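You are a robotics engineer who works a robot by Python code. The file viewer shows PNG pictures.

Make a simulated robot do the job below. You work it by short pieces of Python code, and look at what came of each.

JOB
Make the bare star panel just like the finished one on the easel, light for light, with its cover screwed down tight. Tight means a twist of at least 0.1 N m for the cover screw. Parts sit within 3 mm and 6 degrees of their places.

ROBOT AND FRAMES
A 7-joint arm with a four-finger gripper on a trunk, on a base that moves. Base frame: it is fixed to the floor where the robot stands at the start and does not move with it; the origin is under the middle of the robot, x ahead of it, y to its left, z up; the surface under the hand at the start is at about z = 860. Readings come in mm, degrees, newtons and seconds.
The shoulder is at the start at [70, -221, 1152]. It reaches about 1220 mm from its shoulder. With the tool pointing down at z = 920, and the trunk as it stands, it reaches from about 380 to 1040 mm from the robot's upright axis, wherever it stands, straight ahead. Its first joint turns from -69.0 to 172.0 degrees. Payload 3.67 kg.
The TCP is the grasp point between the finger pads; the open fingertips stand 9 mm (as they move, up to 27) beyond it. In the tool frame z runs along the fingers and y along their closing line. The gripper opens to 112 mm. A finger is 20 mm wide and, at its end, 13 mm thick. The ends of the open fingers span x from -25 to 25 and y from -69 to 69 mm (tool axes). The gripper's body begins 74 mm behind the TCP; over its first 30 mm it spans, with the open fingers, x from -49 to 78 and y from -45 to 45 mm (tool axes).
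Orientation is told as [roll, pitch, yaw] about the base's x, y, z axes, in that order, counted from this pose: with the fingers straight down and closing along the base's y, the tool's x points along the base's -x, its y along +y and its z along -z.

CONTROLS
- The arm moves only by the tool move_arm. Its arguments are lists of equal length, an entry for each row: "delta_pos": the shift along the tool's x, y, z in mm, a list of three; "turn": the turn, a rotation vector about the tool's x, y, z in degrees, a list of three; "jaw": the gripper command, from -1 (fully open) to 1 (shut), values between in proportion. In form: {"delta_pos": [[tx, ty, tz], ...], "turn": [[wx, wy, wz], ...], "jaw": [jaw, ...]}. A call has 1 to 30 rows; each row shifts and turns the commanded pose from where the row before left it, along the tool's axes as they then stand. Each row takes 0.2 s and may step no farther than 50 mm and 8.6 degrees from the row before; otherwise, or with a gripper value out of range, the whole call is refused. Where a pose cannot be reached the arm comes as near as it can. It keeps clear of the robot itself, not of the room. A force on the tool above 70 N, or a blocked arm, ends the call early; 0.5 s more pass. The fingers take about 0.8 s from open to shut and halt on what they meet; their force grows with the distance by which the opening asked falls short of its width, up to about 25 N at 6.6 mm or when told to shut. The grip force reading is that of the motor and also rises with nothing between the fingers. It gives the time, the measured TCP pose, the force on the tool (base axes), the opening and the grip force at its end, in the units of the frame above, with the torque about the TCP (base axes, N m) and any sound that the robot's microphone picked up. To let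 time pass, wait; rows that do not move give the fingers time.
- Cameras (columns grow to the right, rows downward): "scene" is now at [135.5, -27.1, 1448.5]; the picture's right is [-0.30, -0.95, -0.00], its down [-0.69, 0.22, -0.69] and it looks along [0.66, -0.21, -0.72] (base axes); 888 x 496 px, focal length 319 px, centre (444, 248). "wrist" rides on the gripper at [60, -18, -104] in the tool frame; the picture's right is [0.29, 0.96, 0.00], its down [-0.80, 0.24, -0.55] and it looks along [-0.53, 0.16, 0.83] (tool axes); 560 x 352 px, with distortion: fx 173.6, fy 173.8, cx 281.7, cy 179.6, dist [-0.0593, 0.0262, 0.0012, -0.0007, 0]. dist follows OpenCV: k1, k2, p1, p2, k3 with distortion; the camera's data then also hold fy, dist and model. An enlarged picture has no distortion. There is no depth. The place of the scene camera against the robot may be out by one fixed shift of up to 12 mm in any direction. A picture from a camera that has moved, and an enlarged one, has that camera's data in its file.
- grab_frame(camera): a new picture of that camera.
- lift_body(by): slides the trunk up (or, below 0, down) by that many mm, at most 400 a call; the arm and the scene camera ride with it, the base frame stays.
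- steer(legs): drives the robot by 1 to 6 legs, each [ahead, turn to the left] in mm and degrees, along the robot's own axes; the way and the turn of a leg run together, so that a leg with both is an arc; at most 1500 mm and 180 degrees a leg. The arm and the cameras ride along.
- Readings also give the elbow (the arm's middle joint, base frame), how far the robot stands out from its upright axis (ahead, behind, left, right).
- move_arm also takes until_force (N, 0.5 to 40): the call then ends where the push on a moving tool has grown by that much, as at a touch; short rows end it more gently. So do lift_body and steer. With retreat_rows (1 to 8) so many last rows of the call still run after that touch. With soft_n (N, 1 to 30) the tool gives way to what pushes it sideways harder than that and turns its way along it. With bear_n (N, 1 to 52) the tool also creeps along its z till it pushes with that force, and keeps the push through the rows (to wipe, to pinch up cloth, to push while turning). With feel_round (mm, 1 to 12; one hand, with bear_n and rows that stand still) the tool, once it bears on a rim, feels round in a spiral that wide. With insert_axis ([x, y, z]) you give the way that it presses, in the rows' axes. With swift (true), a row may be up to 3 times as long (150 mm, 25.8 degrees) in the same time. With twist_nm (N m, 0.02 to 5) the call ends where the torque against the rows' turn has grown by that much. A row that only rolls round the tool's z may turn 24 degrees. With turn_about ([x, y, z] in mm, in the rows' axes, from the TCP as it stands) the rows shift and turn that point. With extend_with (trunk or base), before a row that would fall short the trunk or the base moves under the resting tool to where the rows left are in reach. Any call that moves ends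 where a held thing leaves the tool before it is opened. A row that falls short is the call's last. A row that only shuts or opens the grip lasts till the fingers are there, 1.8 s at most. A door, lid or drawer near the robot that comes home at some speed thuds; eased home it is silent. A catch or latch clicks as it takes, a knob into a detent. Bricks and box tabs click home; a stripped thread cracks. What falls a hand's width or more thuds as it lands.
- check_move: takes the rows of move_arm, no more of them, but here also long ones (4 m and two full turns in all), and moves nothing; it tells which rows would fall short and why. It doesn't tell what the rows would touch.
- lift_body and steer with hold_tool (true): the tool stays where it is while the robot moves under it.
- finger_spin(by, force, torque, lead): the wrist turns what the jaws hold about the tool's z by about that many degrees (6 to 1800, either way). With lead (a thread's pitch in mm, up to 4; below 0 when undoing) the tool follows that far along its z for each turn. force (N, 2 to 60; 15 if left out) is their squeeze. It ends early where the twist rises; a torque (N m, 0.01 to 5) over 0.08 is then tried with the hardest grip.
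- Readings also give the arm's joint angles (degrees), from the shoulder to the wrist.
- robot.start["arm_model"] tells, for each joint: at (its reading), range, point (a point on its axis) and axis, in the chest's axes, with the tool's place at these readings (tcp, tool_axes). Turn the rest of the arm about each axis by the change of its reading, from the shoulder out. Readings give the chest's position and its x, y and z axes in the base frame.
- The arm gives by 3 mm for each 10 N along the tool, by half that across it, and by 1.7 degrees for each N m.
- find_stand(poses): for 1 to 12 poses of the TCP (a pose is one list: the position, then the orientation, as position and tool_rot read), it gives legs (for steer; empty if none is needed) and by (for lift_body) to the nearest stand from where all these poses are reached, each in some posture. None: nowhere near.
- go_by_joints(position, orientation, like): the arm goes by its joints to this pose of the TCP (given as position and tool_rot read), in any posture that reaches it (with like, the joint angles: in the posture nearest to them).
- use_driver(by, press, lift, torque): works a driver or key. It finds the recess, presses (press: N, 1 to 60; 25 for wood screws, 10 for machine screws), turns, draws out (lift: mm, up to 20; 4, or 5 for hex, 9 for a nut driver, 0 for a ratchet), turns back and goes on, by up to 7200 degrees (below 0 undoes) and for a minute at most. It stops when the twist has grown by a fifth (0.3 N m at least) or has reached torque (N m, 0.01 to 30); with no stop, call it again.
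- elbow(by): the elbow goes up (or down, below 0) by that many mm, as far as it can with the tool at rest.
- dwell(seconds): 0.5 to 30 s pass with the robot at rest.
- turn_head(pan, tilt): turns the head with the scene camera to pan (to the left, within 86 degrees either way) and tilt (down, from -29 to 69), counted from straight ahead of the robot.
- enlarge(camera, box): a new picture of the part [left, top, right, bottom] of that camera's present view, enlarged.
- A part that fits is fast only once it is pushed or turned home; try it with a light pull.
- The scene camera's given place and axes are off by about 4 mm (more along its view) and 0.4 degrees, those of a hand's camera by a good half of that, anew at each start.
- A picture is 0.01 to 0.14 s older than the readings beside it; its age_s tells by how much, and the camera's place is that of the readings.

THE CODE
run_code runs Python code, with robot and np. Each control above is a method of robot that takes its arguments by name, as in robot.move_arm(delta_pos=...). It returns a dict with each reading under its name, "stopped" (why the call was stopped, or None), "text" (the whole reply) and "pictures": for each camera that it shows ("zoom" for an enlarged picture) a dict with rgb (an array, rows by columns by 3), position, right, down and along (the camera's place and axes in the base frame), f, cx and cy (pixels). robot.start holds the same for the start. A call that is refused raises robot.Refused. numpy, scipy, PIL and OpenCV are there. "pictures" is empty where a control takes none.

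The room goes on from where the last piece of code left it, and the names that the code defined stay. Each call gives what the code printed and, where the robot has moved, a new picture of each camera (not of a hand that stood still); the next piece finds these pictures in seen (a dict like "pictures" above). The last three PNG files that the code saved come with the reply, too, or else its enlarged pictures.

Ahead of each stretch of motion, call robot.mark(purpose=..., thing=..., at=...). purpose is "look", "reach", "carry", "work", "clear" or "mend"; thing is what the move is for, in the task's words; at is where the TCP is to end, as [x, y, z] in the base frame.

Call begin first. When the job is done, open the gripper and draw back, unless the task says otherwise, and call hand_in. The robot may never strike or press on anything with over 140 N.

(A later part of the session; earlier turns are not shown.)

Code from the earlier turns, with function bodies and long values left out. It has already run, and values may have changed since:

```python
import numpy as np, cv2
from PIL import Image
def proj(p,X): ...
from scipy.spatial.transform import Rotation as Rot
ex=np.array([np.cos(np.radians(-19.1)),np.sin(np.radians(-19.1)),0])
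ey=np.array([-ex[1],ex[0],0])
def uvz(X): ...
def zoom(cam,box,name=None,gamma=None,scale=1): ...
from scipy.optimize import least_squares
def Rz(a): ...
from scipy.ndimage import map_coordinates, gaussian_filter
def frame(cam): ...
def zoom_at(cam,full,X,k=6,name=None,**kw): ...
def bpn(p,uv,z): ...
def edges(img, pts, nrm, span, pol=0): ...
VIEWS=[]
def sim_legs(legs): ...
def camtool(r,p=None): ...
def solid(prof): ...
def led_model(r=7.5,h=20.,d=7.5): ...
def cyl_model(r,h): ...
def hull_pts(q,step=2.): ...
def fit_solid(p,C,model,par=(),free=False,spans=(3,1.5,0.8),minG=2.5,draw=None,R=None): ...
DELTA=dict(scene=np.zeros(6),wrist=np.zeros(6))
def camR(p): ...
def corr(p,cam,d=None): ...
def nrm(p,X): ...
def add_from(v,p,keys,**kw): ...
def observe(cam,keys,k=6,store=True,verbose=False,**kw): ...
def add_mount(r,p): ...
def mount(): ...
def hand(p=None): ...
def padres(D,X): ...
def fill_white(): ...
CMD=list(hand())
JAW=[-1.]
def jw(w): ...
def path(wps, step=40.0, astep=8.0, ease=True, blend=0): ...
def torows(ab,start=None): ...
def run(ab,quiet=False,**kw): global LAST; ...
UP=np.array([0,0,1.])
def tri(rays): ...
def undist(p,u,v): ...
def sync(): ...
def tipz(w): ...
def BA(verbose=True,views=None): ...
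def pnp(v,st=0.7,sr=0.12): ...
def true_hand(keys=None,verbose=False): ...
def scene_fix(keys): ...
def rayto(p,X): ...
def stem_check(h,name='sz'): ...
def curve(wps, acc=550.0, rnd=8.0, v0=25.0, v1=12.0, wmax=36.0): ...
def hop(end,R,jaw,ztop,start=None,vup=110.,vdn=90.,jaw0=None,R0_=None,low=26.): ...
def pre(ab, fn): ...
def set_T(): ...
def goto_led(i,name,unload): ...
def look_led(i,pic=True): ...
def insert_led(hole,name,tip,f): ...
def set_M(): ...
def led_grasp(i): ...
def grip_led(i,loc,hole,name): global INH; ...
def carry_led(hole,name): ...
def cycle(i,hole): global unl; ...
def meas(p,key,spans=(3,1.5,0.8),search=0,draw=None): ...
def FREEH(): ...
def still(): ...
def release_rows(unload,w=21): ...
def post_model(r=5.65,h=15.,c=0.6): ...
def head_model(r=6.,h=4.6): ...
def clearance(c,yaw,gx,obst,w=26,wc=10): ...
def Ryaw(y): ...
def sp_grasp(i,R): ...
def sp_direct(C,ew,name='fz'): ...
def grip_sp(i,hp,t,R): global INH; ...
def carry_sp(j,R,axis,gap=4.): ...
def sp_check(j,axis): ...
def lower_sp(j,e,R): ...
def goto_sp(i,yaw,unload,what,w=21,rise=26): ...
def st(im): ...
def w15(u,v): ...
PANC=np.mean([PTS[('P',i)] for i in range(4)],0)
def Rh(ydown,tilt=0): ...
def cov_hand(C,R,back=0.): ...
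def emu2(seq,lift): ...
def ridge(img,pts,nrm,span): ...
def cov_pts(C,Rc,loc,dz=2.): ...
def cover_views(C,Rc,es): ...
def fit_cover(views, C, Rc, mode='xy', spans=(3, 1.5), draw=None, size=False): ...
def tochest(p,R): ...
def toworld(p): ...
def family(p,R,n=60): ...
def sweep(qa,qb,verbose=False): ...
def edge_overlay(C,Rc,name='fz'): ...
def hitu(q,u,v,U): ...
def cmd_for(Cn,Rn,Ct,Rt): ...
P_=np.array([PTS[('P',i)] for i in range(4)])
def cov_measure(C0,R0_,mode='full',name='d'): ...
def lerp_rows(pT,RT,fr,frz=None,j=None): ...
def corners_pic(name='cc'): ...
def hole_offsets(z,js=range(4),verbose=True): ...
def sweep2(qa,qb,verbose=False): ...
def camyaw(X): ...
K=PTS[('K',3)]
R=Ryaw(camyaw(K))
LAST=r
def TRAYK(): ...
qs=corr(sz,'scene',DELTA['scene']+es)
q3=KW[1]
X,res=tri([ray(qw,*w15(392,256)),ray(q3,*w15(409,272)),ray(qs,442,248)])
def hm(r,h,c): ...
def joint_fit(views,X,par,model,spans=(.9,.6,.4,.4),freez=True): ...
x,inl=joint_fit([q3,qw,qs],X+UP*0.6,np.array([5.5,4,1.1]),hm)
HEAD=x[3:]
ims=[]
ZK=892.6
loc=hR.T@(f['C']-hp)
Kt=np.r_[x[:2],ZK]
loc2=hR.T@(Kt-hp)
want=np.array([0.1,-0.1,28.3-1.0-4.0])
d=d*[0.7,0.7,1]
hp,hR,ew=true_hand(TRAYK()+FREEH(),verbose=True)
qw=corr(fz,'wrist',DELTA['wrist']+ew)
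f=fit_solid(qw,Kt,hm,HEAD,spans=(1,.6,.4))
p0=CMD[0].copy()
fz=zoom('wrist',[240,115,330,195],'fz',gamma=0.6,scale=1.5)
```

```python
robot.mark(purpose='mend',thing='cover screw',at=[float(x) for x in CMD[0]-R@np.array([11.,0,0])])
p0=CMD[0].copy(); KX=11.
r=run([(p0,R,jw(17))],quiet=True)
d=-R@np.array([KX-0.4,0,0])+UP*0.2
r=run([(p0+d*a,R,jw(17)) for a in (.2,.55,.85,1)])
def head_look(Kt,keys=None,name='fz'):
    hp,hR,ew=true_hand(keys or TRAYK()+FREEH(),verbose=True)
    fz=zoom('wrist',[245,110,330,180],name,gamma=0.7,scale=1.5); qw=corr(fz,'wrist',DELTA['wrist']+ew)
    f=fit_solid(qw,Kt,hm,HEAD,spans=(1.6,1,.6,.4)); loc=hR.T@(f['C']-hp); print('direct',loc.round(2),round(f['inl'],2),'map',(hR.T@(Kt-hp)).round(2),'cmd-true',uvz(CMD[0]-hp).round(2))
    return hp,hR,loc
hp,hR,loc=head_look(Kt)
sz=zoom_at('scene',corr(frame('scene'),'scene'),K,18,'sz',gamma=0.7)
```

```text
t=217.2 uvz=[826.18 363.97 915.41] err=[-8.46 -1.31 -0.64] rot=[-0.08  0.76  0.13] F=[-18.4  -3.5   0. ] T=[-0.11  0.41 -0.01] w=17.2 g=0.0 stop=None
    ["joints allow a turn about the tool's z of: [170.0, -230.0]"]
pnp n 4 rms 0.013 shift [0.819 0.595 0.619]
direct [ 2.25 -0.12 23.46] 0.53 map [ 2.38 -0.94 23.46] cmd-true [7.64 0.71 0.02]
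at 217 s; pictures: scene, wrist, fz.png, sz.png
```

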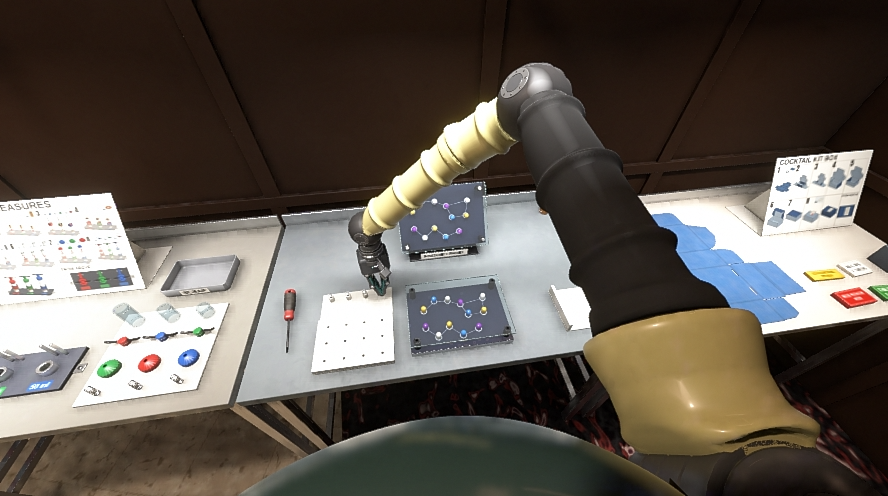

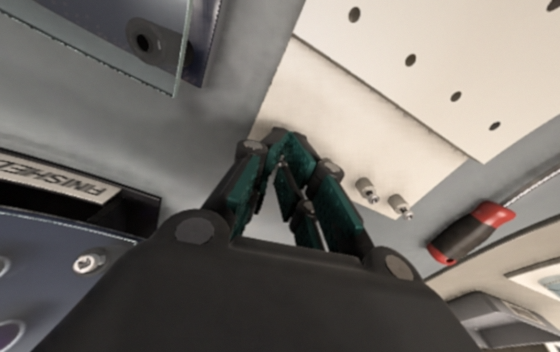

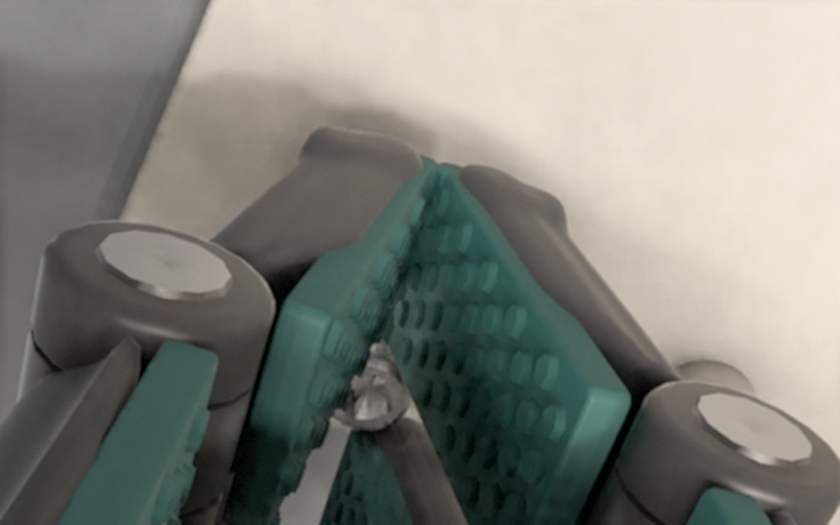

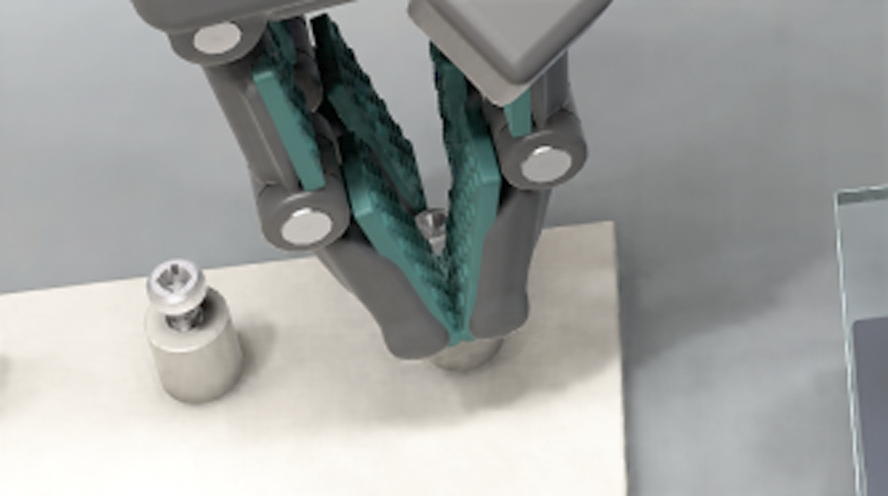

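```python
robot.mark(purpose='mend',thing='cover screw',at=[float(x) for x in p0])
s=CMD[0].copy()
r=run([(s+(p0-s)*a,R,jw(17)) for a in (.35,.75,1,1)])
fz=zoom('wrist',[245,110,330,180],'fz',gamma=0.7,scale=1.5)
sz=zoom_at('scene',corr(frame('scene'),'scene'),K,14,'sz',gamma=0.7); print(still())
```

```text
t=218.5 uvz=[824.91 363.97 916.4 ] err=[0.71 0.6  0.55] rot=[ 0.2  -0.02  0.03] F=[ 0.5  0.5 -0.8] T=[-0.03 -0.01 -0.02] w=16.8 g=0.0 stop=None
    ["joints allow a turn about the tool's z of: [170.0, -240.0]"]
panel [0.06 0.15] tray [-0.07  0.08]
True
at 219 s; pictures: scene, wrist, fz.png, sz.png
```

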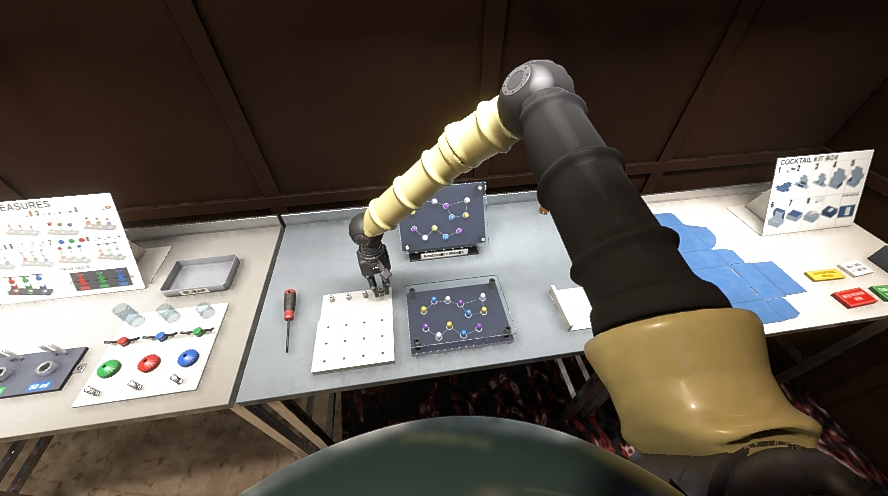

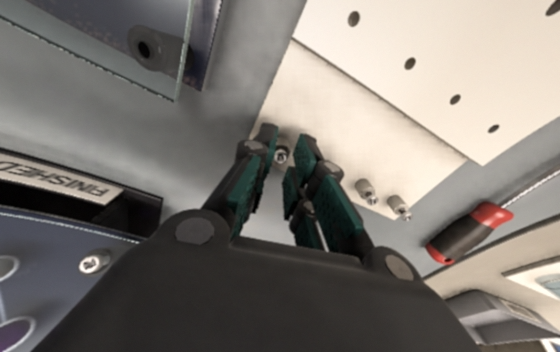

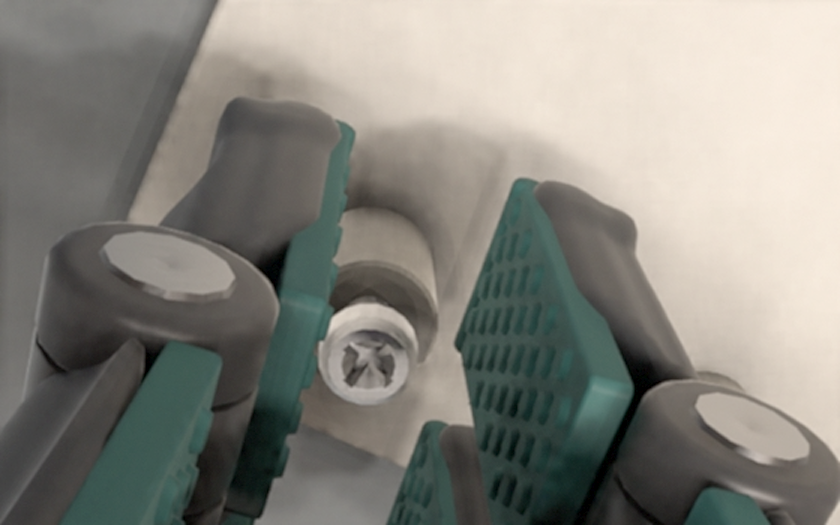

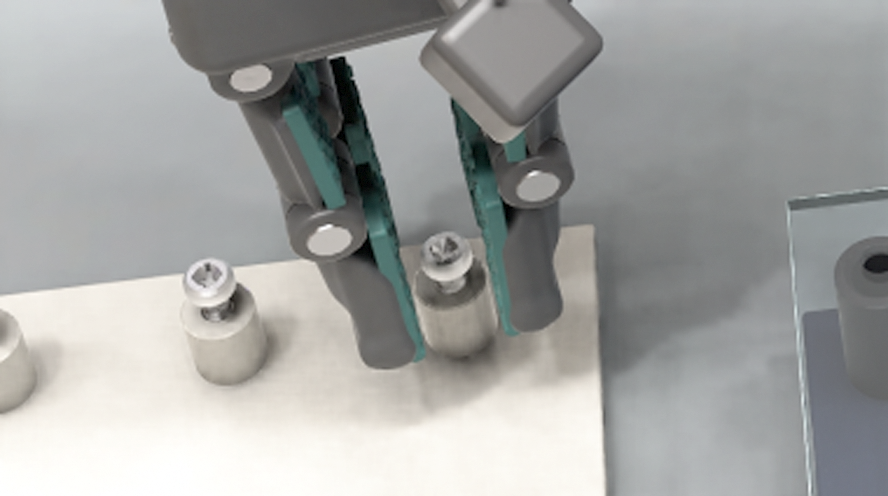

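```python
hp,hR,loc=head_look(Kt)
robot.mark(purpose='reach',thing='cover screw',at=[float(x) for x in CMD[0]-R@np.array([11.,0,0])])
p0=CMD[0].copy(); d=R@np.array([loc[0]-KX+0.5,(loc[1]+0.1)*0.6,0])
r=run([(p0+d*a,R,jw(17)) for a in (.2,.55,.85,1)],until_force=3)
hp,hR,loc=head_look(Kt)
sz=zoom_at('scene',corr(frame('scene'),'scene'),K,18,'sz',gamma=0.7)
```

```text
pnp n 4 rms 0.011 shift [-0.234 -0.361 -0.142]
direct [ 1.33 -0.25 23.66] 0.74 map [ 0.13 -0.44 23.66] cmd-true [-0.37 -0.21 -0.41]
t=220.1 uvz=[832.16 364.72 916.38] err=[-1.08 -0.21  0.53] rot=[0.21 0.11 0.07] F=[0.2 0.2 0.5] T=[0.03 0.01 0.  ] w=16.8 g=0.1 stop=None
    ["joints allow a turn about the tool's z of: [170.0, -230.0]"]
pnp n 3 rms 0.01 shift [ 0.832  0.184 -0.258]
direct [10.02 -0.03 23.53] 0.68 map [ 8.63 -0.22 23.53] cmd-true [ 0.25  0.03 -0.27]
at 220 s; pictures: scene, wrist, fz.png, sz.png
```

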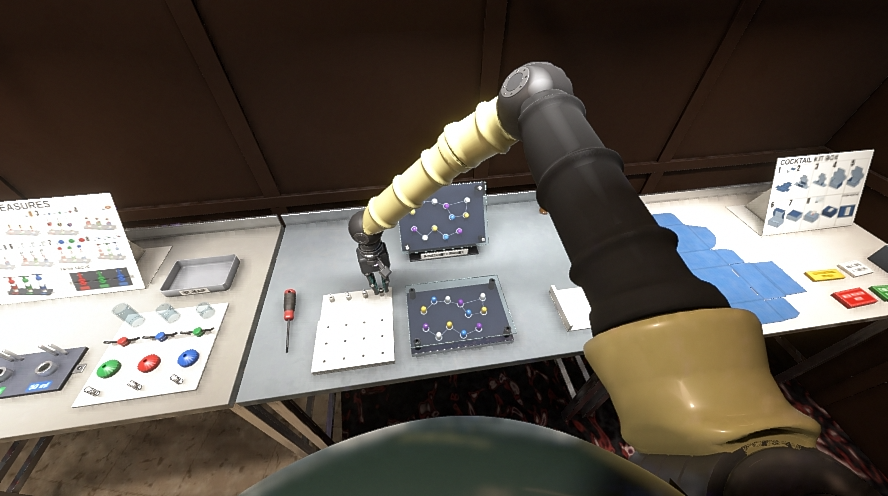

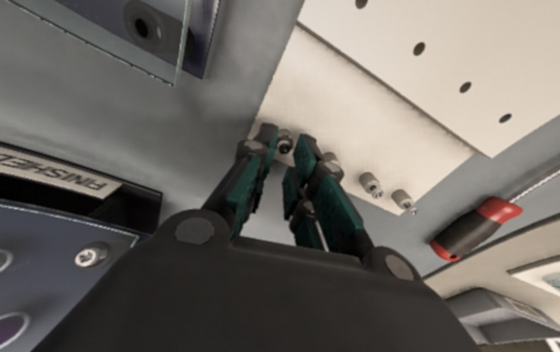

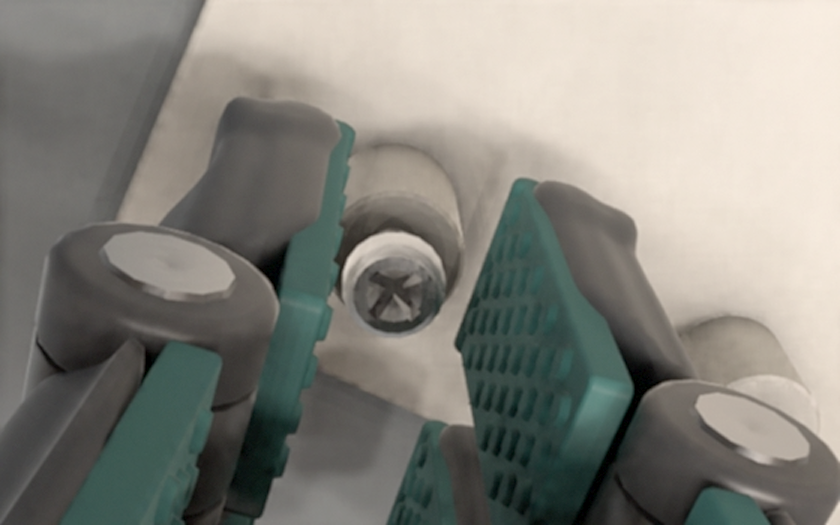

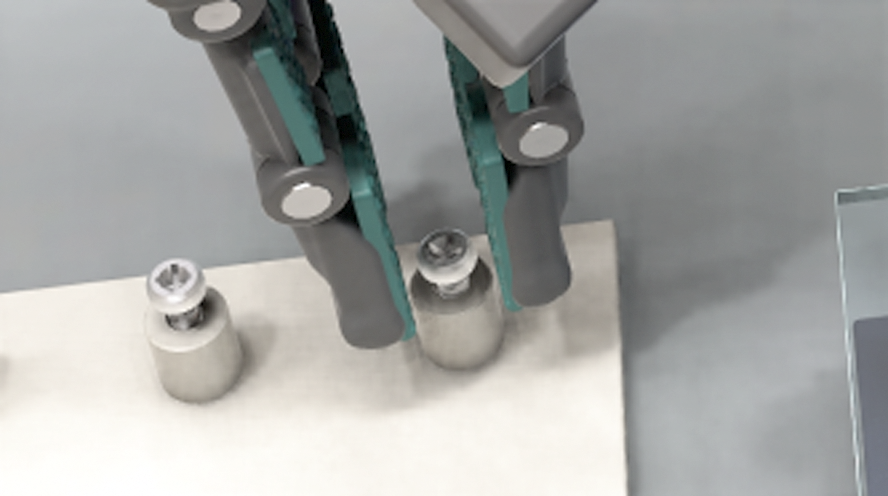

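```python
p0=CMD[0].copy()
r=run([(p0,R,jw(3))]); assert r['gripper_width']>8
hp,hR,loc=head_look(Kt)
robot.mark(purpose='carry',thing='cover screw',at=[float(x) for x in np.r_[(P_[3]-R@np.array([10.,0,0]))[:2],944]])
r=run([(p0+UP*z,R,jw(3)) for z in (3,9,17,28,42,54,60)])
hp,hR,ew=true_hand(TRAYK()+FREEH(),verbose=True); INH=loc.copy(); Hd=hp+hR@INH
es=scene_fix(FREEH())
sz=zoom_at('scene',corr(frame('scene'),'scene'),Hd-UP*15,18,'sz',gamma=0.7); qs=corr(sz,'scene',DELTA['scene']+es)
fz=zoom('wrist',[245,110,330,180],'fz',gamma=0.7,scale=1.5); qw=corr(fz,'wrist',DELTA['wrist']+ew)
for z in (0,4,24,28,32): print(z,proj(qs,Hd-UP*z).round(1),(proj(qw,Hd-UP*z)*1.5).round(1))
```

```text
t=220.6 uvz=[832.46 364.68 916.37] err=[-0.78 -0.26  0.52] rot=[0.24 0.14 0.07] F=[-0.2  0.   0.7] T=[ 0.    0.   -0.01] w=10.7 g=15.5 stop=None
    ['mean force: [-0.18, -0.12, 0.44]', "joints allow a turn about the tool's z of: [170.0, -230.0]"]
pnp n 3 rms 0.004 shift [ 0.822  0.041 -0.18 ]
direct [10.16  0.28 23.6 ] 0.54 map [ 8.86 -0.01 23.6 ] cmd-true [-0.04  0.21 -0.34]
t=222.3 uvz=[832.65 364.55 977.58] err=[-0.59 -0.38  1.73] rot=[0.14 0.07 0.1 ] F=[-0.1  0.6  0. ] T=[-0.01  0.01  0.01] w=10.7 g=14.9 stop=None
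    ["joints allow a turn about the tool's z of: [170.0, -230.0]"]
pnp n 6 rms 0.029 shift [ 0.639 -0.088 -0.198]
0 [430.7 197.3] [396.5 293.3]
4 [434.1 211.1] [395.8 278.3]
24 [450.5 278.9] [392.8 213. ]
28 [453.7 292.2] [392.2 201.5]
32 [456.9 305.4] [391.7 190.6]
at 222 s; pictures: scene, wrist, sz.png, fz.png
```

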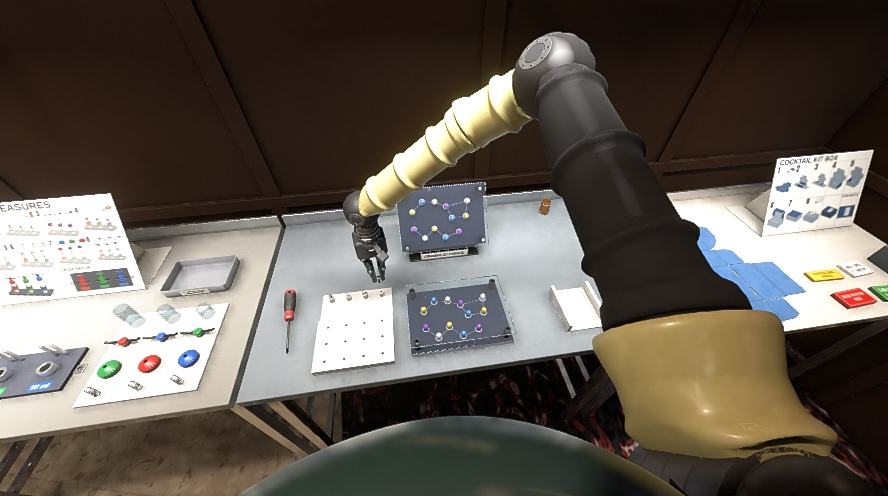

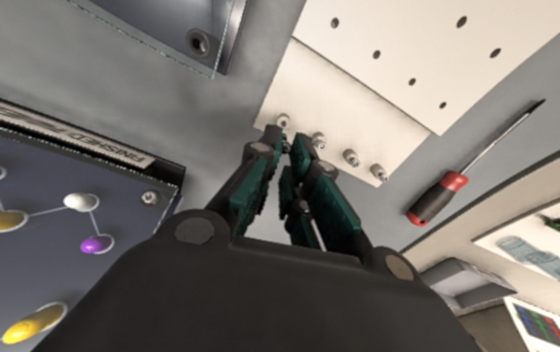

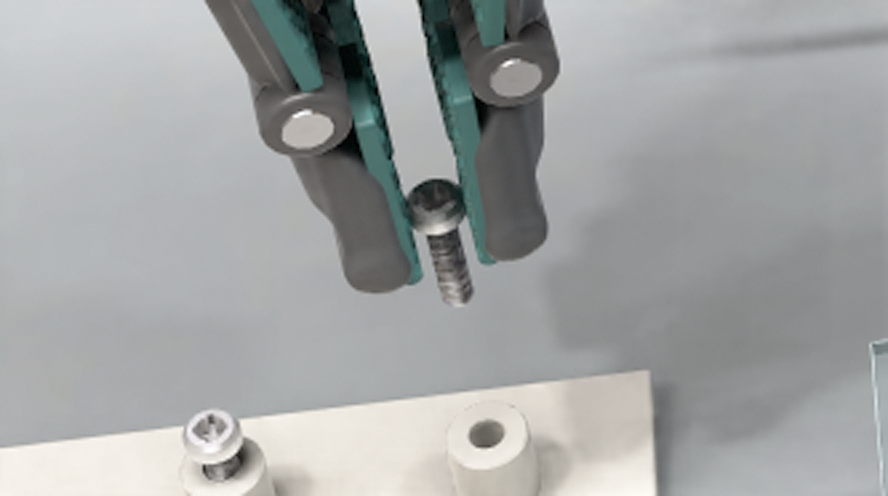

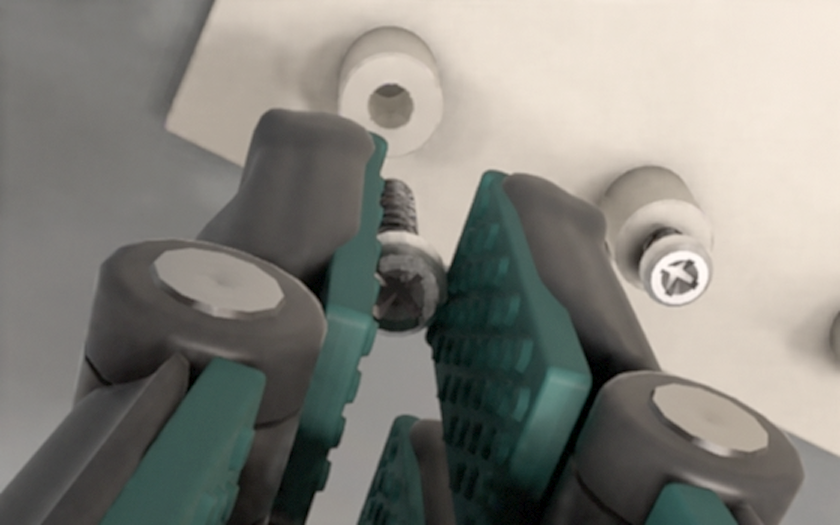

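```python
ZC=PANC[2]+2.; SL=28.5
OFFS=hole_offsets(PANC[2])
def holepos(j): return np.r_[(P_[j]+OFFS[j][0]*ex+OFFS[j][1]*ey)[:2],ZC]
def shank_model(r=2.9,L=14.): return solid([(r,L),(r,0.6),(r-0.55,0)])
def fit_tip(q,T):
    # only the lower end and the sides of the shank
    img=gaussian_filter(q['rgb'].astype(float),(0.7,0.7,0)); T=T.copy(); M=shank_model(); sc=q['f']/((T-q['position'])@q['along'])
    for sp_ in (1.5,.8,.5):
        pts,n=hull_pts(proj(q,T+M),1.); a,b=proj(q,T),proj(q,T+UP*9); ax=(b-a)/np.linalg.norm(b-a); keep=(pts-a)@ax<np.linalg.norm(b-a)
        pts,n=pts[keep],n[keep]; e,g=edges(img,pts,n,max(2,sp_*sc)); ok=g>1.5; e,n2=e[ok],n[ok]
        if ok.sum()<8: return None,0
        s=least_squares(lambda x:((e*n2).sum(1)-(n2@proj(q,np.r_[x,T[2]]+M).T).max(1))/sc,T[:2],loss='cauchy',f_scale=0.15); T[:2]=s.x
    return T,float((np.abs(s.fun)<0.3).sum()/len(pts))
def tip_check(j,tag=''):
    hp,hR,ew=true_hand(FREEH()+TRAYK(),verbose=True); T=hp+hR@(INH+[0,0,SL]); H_=holepos(j)
    es=scene_fix(FREEH()); sz=zoom_at('scene',corr(frame('scene'),'scene'),H_+UP*8,18,'sz',gamma=0.6); qs=corr(sz,'scene',DELTA['scene']+es)
    fz=zoom('wrist',[250,110,325,165],'fz',gamma=0.6,scale=1.5); qw=corr(fz,'wrist',DELTA['wrist']+ew)
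    a,ia=fit_tip(qs,T); b,ib=fit_tip(qw,T)
    print('tip-hole model',uvz(T-H_).round(2),'scene',a is not None and uvz(a-H_).round(2),round(ia,2),'wrist',b is not None and uvz(b-H_).round(2),round(ib,2),'cmd-true',uvz(CMD[0]-hp).round(2))
    return hp,hR,T,a,b,qs,qw
def carry_screw(j,bias,ztop=None):
    R=Ryaw(camyaw(P_[j])); t=holepos(j)+UP*4-R@(INH+[0,0,SL])+bias; s=CMD[0].copy(); zt=ztop or t[2]+14
    d=(t-s)*[1,1,0]; u=d/np.linalg.norm(d)
    ab=curve([(np.r_[(s+u*10)[:2],zt],CMD[1],JAW[0],100),(np.r_[(t-u*8)[:2],zt],R,JAW[0],220),(t,R,JAW[0],45)],rnd=5)
    c=robot.check_move(**torows(ab))['text']; assert 'every row' in c,c
    r=run(ab); assert r['stopped'] is None and r['gripper_width']>8
    return R
R=carry_screw(3,0.0*ex+0.6*ey-0.3*UP); print(LAST['joint angles'])
hp,hR,T,a,b,qs,qw=tip_check(3)
```

```text
0 [ 1.05 -0.05] area 32.8 | 1 [ 0.36 -0.27] area 30.4 | 2 [ 0.58 -0.92] area 26.1 | 3 [ 1.36 -0.63] area 27.6 | mean [ 0.84 -0.47]
t=223.8 uvz=[801.95 270.76 968.97] err=[-0.54  0.55  0.17] rot=[-0.15  0.06  0.02] F=[ 0.3 -0.2 -0.1] T=[-0.05  0.    0.01] w=10.7 g=14.8 stop=None
    ["joints allow a turn about the tool's z of: [180.0, -240.0]"]
[111.2, 21.3, 36.5, 103.6, -75.5, -43.2, 73.5]
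pnp n 10 rms 0.033 shift [ 1.231 -0.508  0.12 ]
tip-hole model [0.69 0.46 3.99] scene [ 0.48 -0.21  3.99] 0.85 wrist [0.57 0.21 3.99] 0.59 cmd-true [-0.69 -0.04 -0.29]
at 224 s; pictures: scene, wrist, sz.png, fz.png
```

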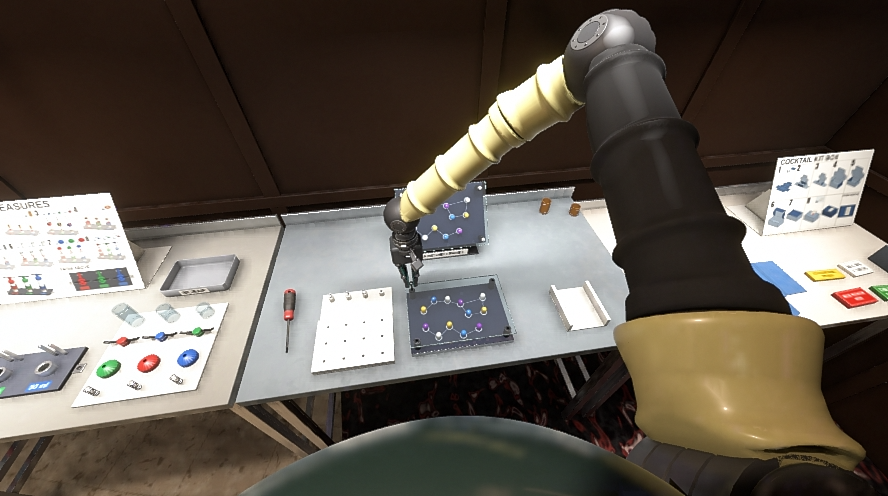

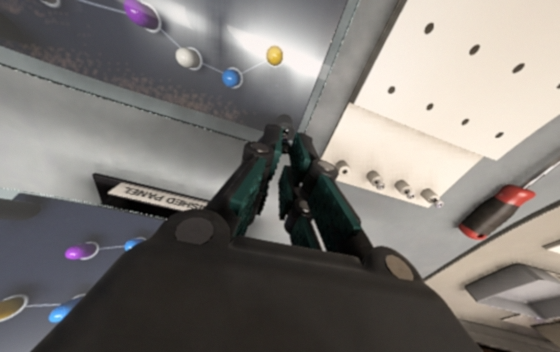

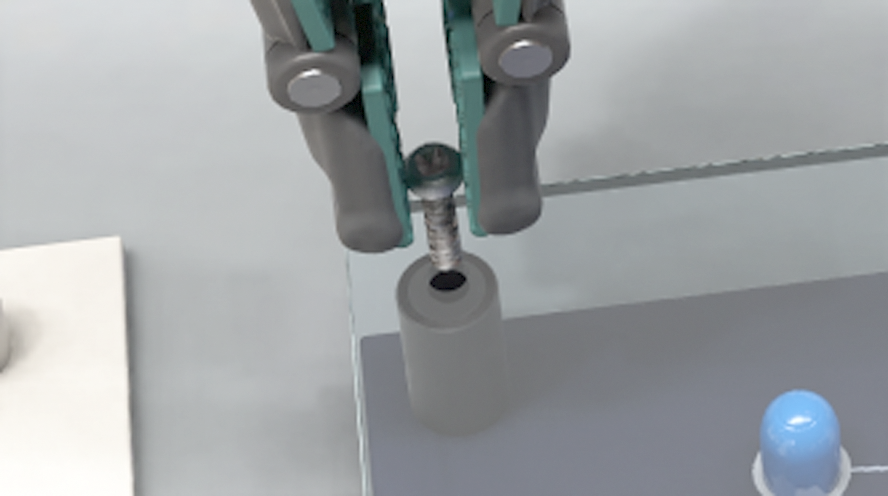

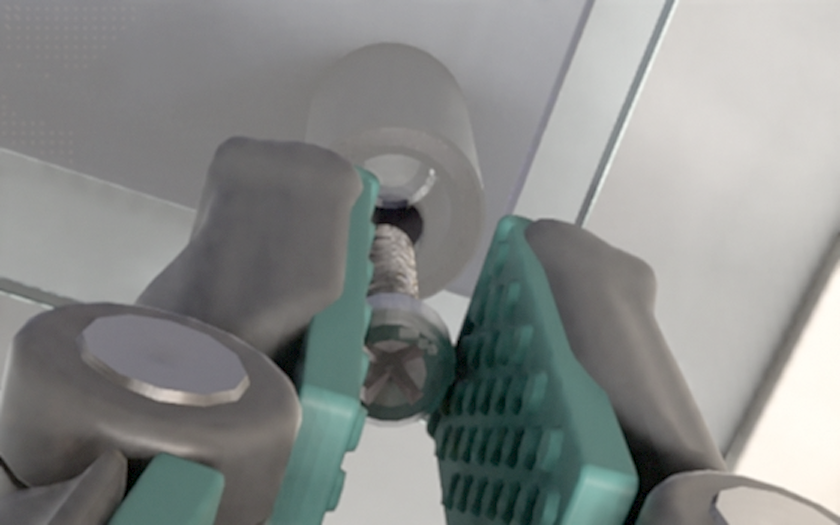

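```python
p0=CMD[0].copy(); c1=-0.45*ex+0.05*ey
r=run([(p0+c1*a-UP*z,R,JAW[0]) for a,z in((.7,1.2),(1,3),(1,5.2),(1,8),(1,12),(1,16.5),(1,20))],until_force=2.5); assert r['stopped'] is None
p1=CMD[0].copy(); c2=-1.5*ex+0.6*ey
r=run([(p1+c2*a-UP*z,R,JAW[0]) for a,z in((.4,.7),(.8,1.5),(1,2.2))])
def held_look(j,name='fz'):
    hp,hR,ew=true_hand(FREEH()+TRAYK()); Hd=hp+hR@INH
    fz=zoom('wrist',[250,110,325,165],name,gamma=0.6,scale=1.5); qw=corr(fz,'wrist',DELTA['wrist']+ew)
    es=scene_fix(FREEH()); sz=zoom_at('scene',corr(frame('scene'),'scene'),holepos(j),18,'sz',gamma=0.6); qs=corr(sz,'scene',DELTA['scene']+es)
    a=fit_solid(qs,Hd,hm,HEAD,spans=(1.2,.7,.5)); b=fit_solid(qw,Hd,hm,HEAD,spans=(1.2,.7,.5))
    print('n',len(VIEWS[-1]['obs']),'head-post model',uvz(Hd-P_[j])[:2].round(2),'head bottom over cover',round(Hd[2]-4-ZC,2),'scene',uvz(a['C']-P_[j])[:2].round(2),round(a['inl'],2),'wrist',uvz(b['C']-P_[j])[:2].round(2),round(b['inl'],2),'cmd-true',uvz(CMD[0]-hp).round(2))
    return hp,hR,Hd
hp,hR,Hd=held_look(3); o=hole_offsets(PANC[2],js=(0,1,2))
```

```text
t=225.6 uvz=[803.   271.03 949.88] err=[0.95 0.76 1.07] rot=[-0.13 -0.04  0.05] F=[ 0.4  0.4 -0.6] T=[ 0.    0.02 -0.03] w=10.7 g=14.9 stop=None
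    ["joints allow a turn about the tool's z of: [190.0, -240.0]"]
t=226.8 uvz=[799.57 271.24 947.84] err=[-0.97  0.38  1.23] rot=[-0.17 -0.01  0.03] F=[ 0.5 -0.2 -0.6] T=[-0.01  0.03 -0.03] w=10.7 g=14.8 stop=None
    ["joints allow a turn about the tool's z of: [190.0, -240.0]"]
n 11 head-post model [-0.99  0.93] head bottom over cover 6.77 scene [-0.94  0.71] 0.73 wrist [-1.37  0.75] 0.47 cmd-true [ 0.42 -0.4  -0.78]
0 [ 0.21 -0.45] area 33.0 | 1 [ 0.27 -0.59] area 30.6 | 2 [ 0.48 -0.69] area 25.8 | mean [ 0.32 -0.57]
at 227 s; pictures: scene, wrist, fz.png, sz.png
```

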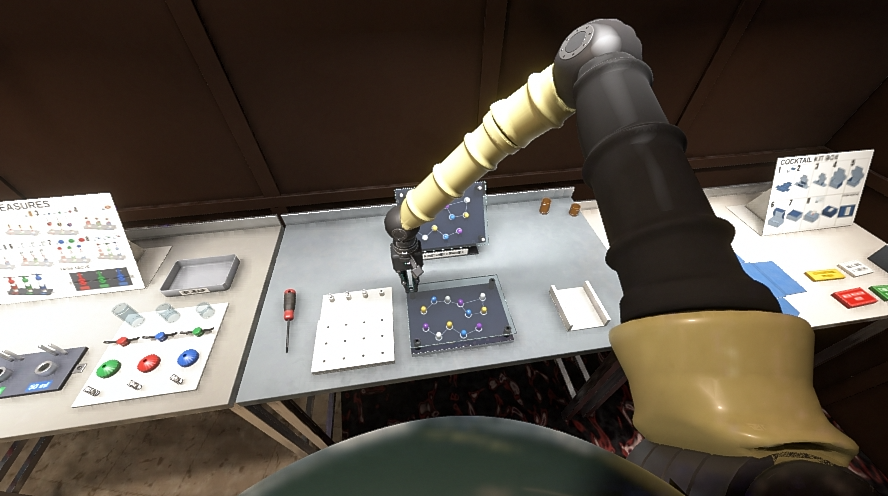

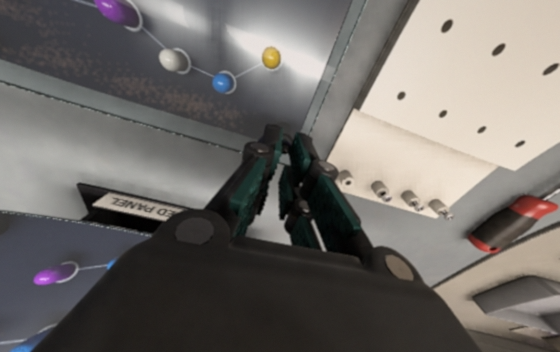

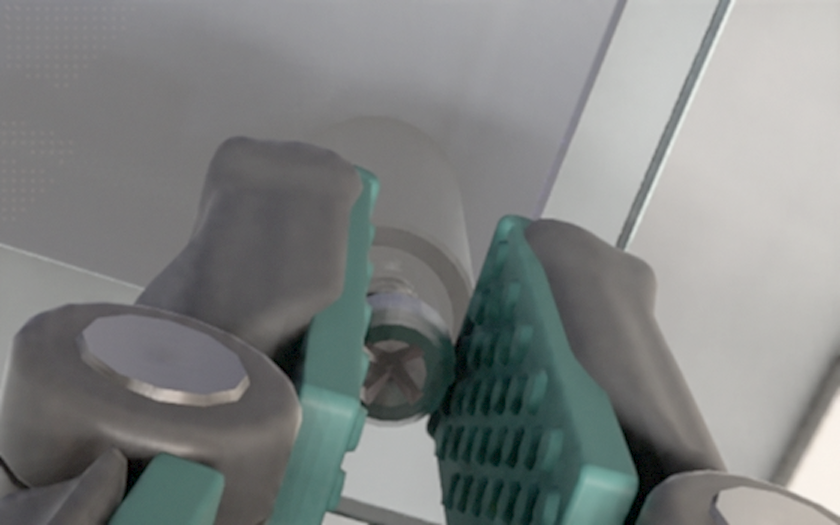

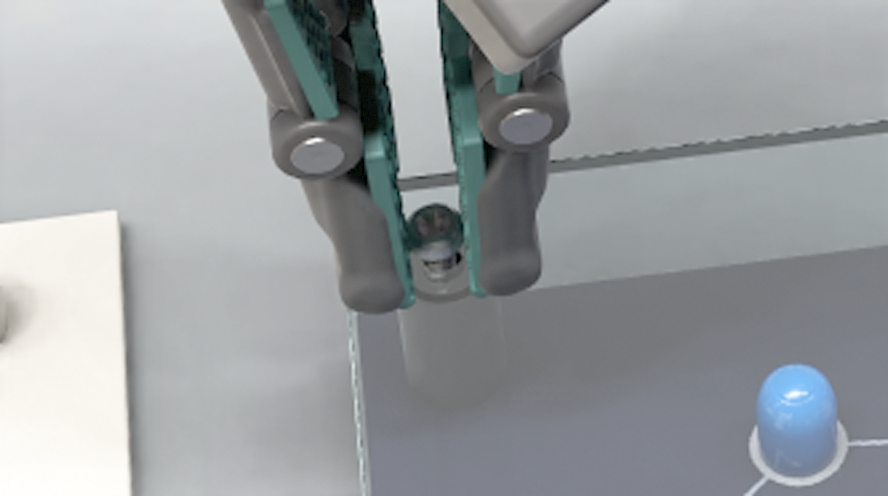

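```python
p1=CMD[0].copy(); c2=0.45*ex-0.35*ey
r=run([(p1+c2*a-UP*z,R,JAW[0]) for a,z in((.7,.8),(1,1.6),(1,2.4),(1,3.1),(1,3.8),(1,4.4),(1,5.0),(1,5.5))],until_force=3)
hp,hR,Hd=held_look(3); o=hole_offsets(PANC[2],js=(0,1,2))
```

```text
t=228.4 uvz=[800.38 270.25 947.13] err=[-0.61 -0.26  6.02] rot=[-0.2  -0.11  0.13] F=[ 0.  -0.1  0.5] T=[-0.02  0.   -0.01] w=10.7 g=15.3 stop=stopped in row 6: the force on the tool changed by as much as was asked; the commanded pose now lies on the row's line, as far along as the tool got
    ["joints allow a turn about the tool's z of: [190.0, -240.0]", "stopped in row 6: the force on the tool changed by as much as was asked; the commanded pose now lies on the row's line, as far along as the tool got"]
n 10 head-post model [0.06 0.44] head bottom over cover 6.7 scene [0.38 0.12] 0.69 wrist [0.6  0.31] 0.51 cmd-true [-0.16 -0.24 -6.22]
0 [ 0.17 -0.44] area 32.7 | 1 [ 0.26 -0.59] area 30.6 | 2 [ 0.49 -0.69] area 25.7 | mean [ 0.31 -0.57]
at 228 s; pictures: scene, wrist, fz.png, sz.png
```

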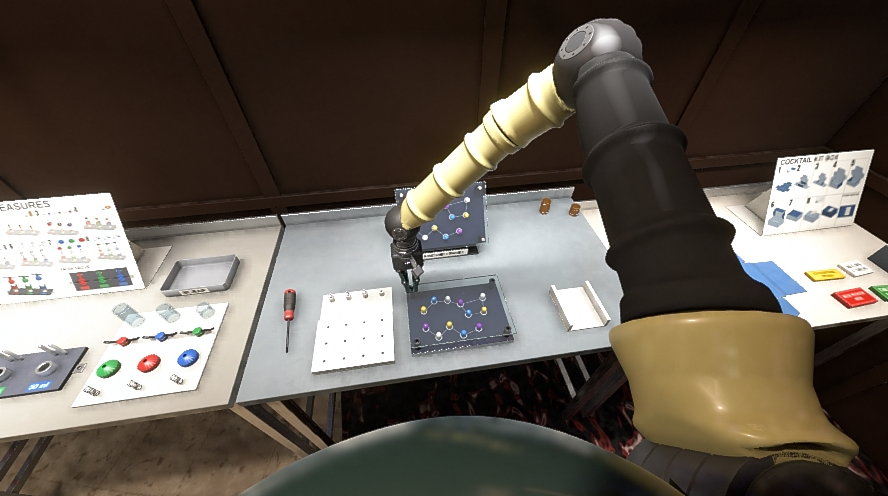

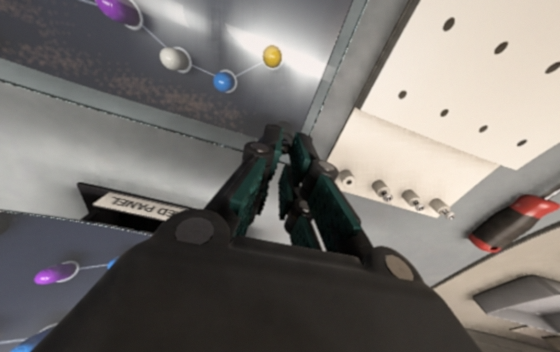

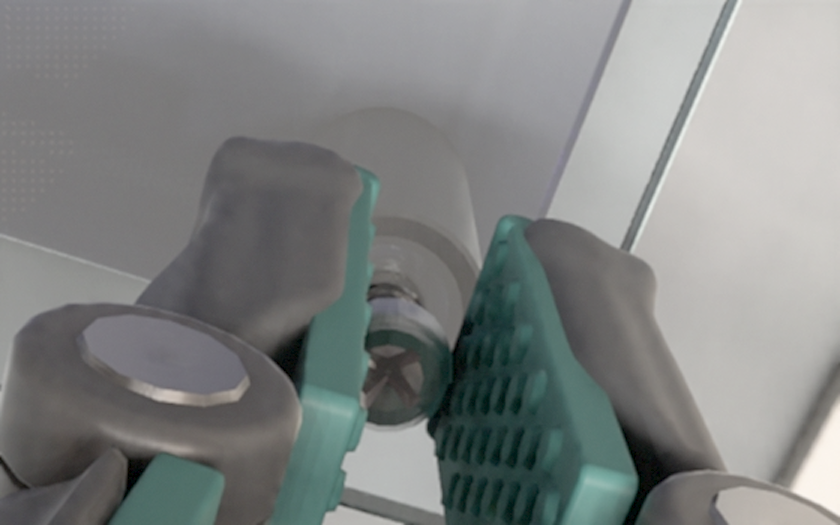

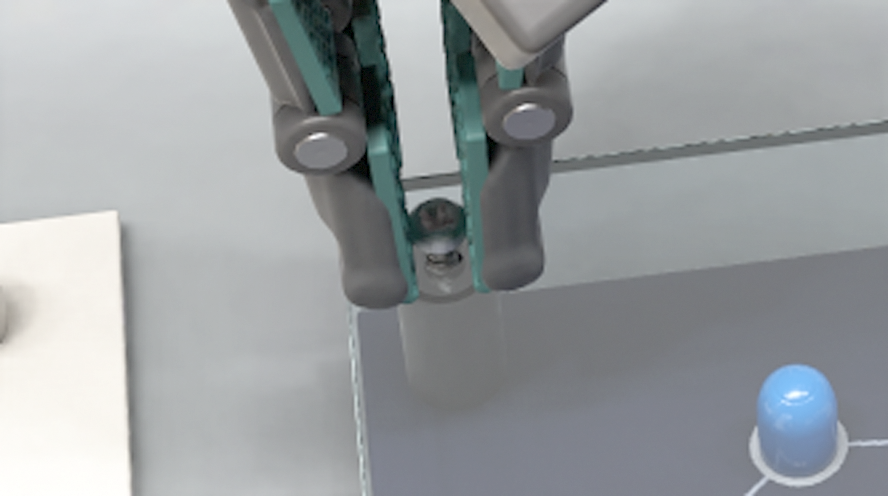

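```python
def resync_z(hp,off=0.): CMD[0][2]=hp[2]+off
resync_z(hp,-0.3)
robot.mark(purpose='work',thing='cover screw',at=[float(x) for x in hp-UP*5])
r=run([(CMD[0].copy(),R,JAW[0])]*5,bear_n=4); print(r['text'])
hp,hR,Hd=held_look(3); resync_z(hp,-1.2)
```

```text
t=229.6 uvz=[799.27 269.87 944.02] err=[-1.72 -0.64 -3.01] rot=[-0.14  0.02 -0.03] F=[-0.8 -0.5  4.6] T=[-0.03  0.08  0.  ] w=10.7 g=15.1 stop=None
    ['mean force: [-0.09, -0.07, 2.17]', "joints allow a turn about the tool's z of: [190.0, -240.0]"]
time_s: 229.6
position: [844.7, -6.5, 943.8]
tool_rot: [-0.2, 0.1, -17.5]
wrist_force: [-0.9, -0.2, 4.6]
mean force: [-0.09, -0.07, 2.17]
torque: [0.0, 0.08, 0.0]
gripper_width: 10.7
grasp_force: 15.1
joint angles: [109.6, 20.0, 35.1, 102.7, -76.4, -41.0, 74.3]
elbow: [638.6, -253.2, 1519.1]
joints allow a turn about the tool's z of: [190.0, -240.0]
trunk travel left (down, up): [-829.0, 11.0]
robot x, y, heading: [171.9, 217.1, -10.1]
stands out: [767.0, 280.0, 300.0, 470.0]
chest position: [170.5, 217.3, 1385.8]
chest axes: [[0.9841, -0.1779, 0.0], [0.1779, 0.9841, 0.0003], [0.0, -0.0003, 1.0]]
head pan, tilt: [-17.5, 46.3]
n 10 head-post model [-0.45  0.52] head bottom over cover 3.55 scene [-0.02  0.17] 0.71 wrist [0.14 0.41] 0.55 cmd-true [ 0.32 -0.33  2.87]
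at 230 s; pictures: scene, wrist, fz.png, sz.png
```

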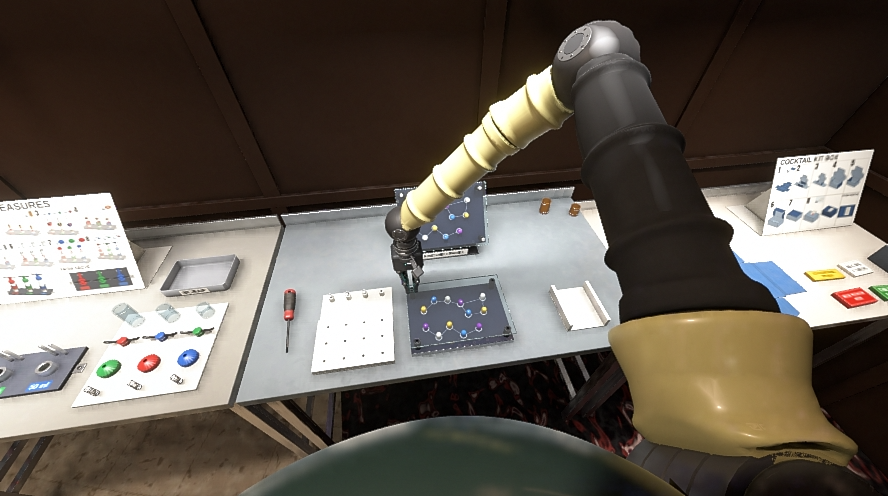

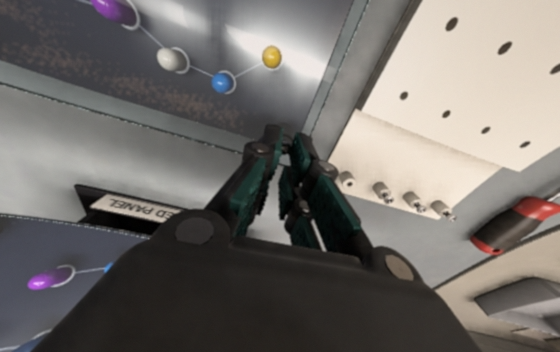

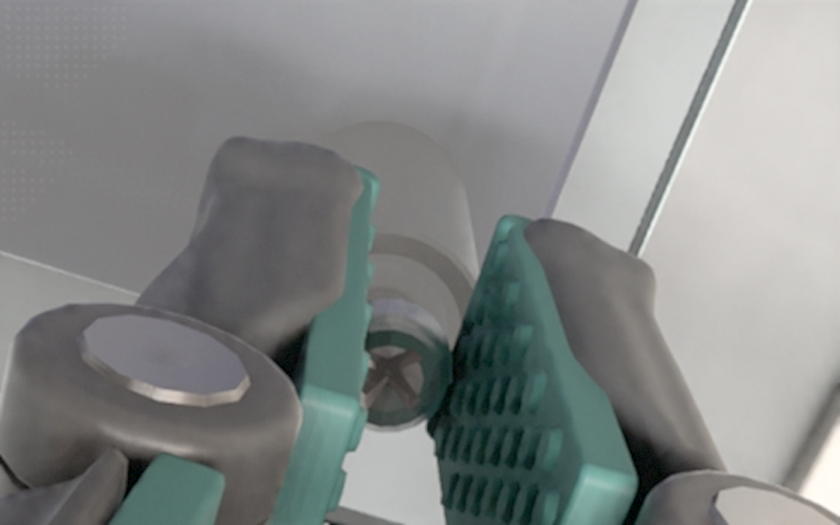

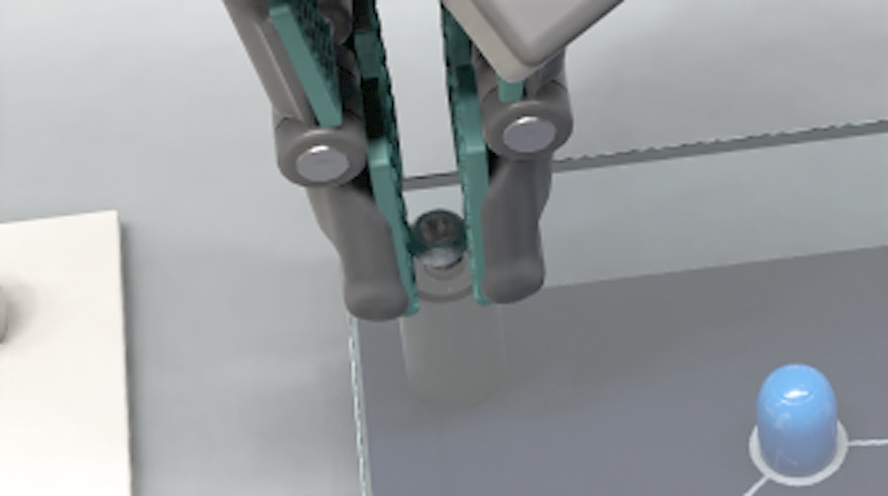

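```python
def tau_screw(r,piv,hR):
    F=np.array(r.get('mean force',r['wrist_force'])); F=np.array(r['wrist_force']); Tq=np.array(r['torque'])-np.cross(hR@np.array(piv)/1000.,F); return Tq[2]
def spin(deg,piv,dz=0.,jaw=None,shift=None,step=15.,quiet=False,**kw):
    # turn about the screw's axis (piv in the tool frame); shift is a sideways move in base axes spread over the rows
    global LAST
    n=max(2,int(np.ceil(abs(deg)/step))+1); w=np.ones(n); w[0]=0.5; w[-1]=0.5; w/=w.sum(); j=JAW[0] if jaw is None else jaw
    Rr=CMD[1].copy(); Pv=CMD[0]+Rr@np.array(piv); DP=[];TR=[]; tot=-UP*dz+(np.zeros(3) if shift is None else shift)
    for a in w:
        DP.append([float(x) for x in Rr.T@(tot*a)]); TR.append([0.,0.,float(deg*a)]); Rr=Rr@Rz(deg*a); Pv=Pv+tot*a
    r=robot.move_arm(delta_pos=DP,turn=TR,jaw=[float(j)]*n,turn_about=[float(x) for x in piv],**kw); LAST=r; JAW[0]=j
    hp,hR=hand()
    if r['stopped']:
        rem=np.degrees(Rot.from_matrix(Rr.T@hR).as_rotvec())[2]; rem=rem-360 if rem*np.sign(deg)>20 and deg>0 else rem
        Pv=Pv+tot*rem/deg; Rr=Rr@Rz(rem)
    CMD[1]=Rr; CMD[0]=Pv-Rr@np.array(piv)
    er=uvz(np.degrees(Rot.from_matrix(hR@Rr.T).as_rotvec()))
    if not quiet: print(f"spin {deg}: t={r['time_s']} q7={r['joint angles'][6]} err={uvz(hp-CMD[0]).round(2)} rot={er.round(2)} F={uvz(r['wrist_force']).round(1)} Tz={r['torque'][2]} tau={tau_screw(r,piv,hR):.3f} w={r['gripper_width']} g={r['grasp_force']} stop={r['stopped']}",[l for l in r['text'].split('\n') if l.startswith('heard')])
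    return r
PIV=[9.7,0.,25.]
r=spin(80,PIV,dz=0.2,step=12,twist_nm=0.2); print(r['joint angles'],r['elbow'])
hp,hR,Hd=held_look(3); o=hole_offsets(PANC[2],js=(0,1,2))
```

```text
spin 80: t=231.7 q7=149.7 err=[-0.81 -0.33  2.22] rot=[-0.35  0.09 -0.21] F=[-0.8 -1.7  0.7] Tz=0.01 tau=-0.001 w=10.7 g=14.7 stop=None []
[115.1, 12.6, 24.9, 104.2, -65.7, -31.0, 149.7] [649.8, -193.1, 1567.6]
n 7 head-post model [0.3  0.86] head bottom over cover 3.24 scene [1.04 0.48] 0.2 wrist [ 0.43 -0.25] 0.44 cmd-true [ 0.19 -0.47 -1.14]
0 [ 0.15 -0.39] area 32.8 | 1 [ 0.17 -0.49] area 30.4 | 2 [ 0.46 -0.7 ] area 25.7 | mean [ 0.26 -0.53]
at 232 s; pictures: scene, wrist, fz.png, sz.png
```

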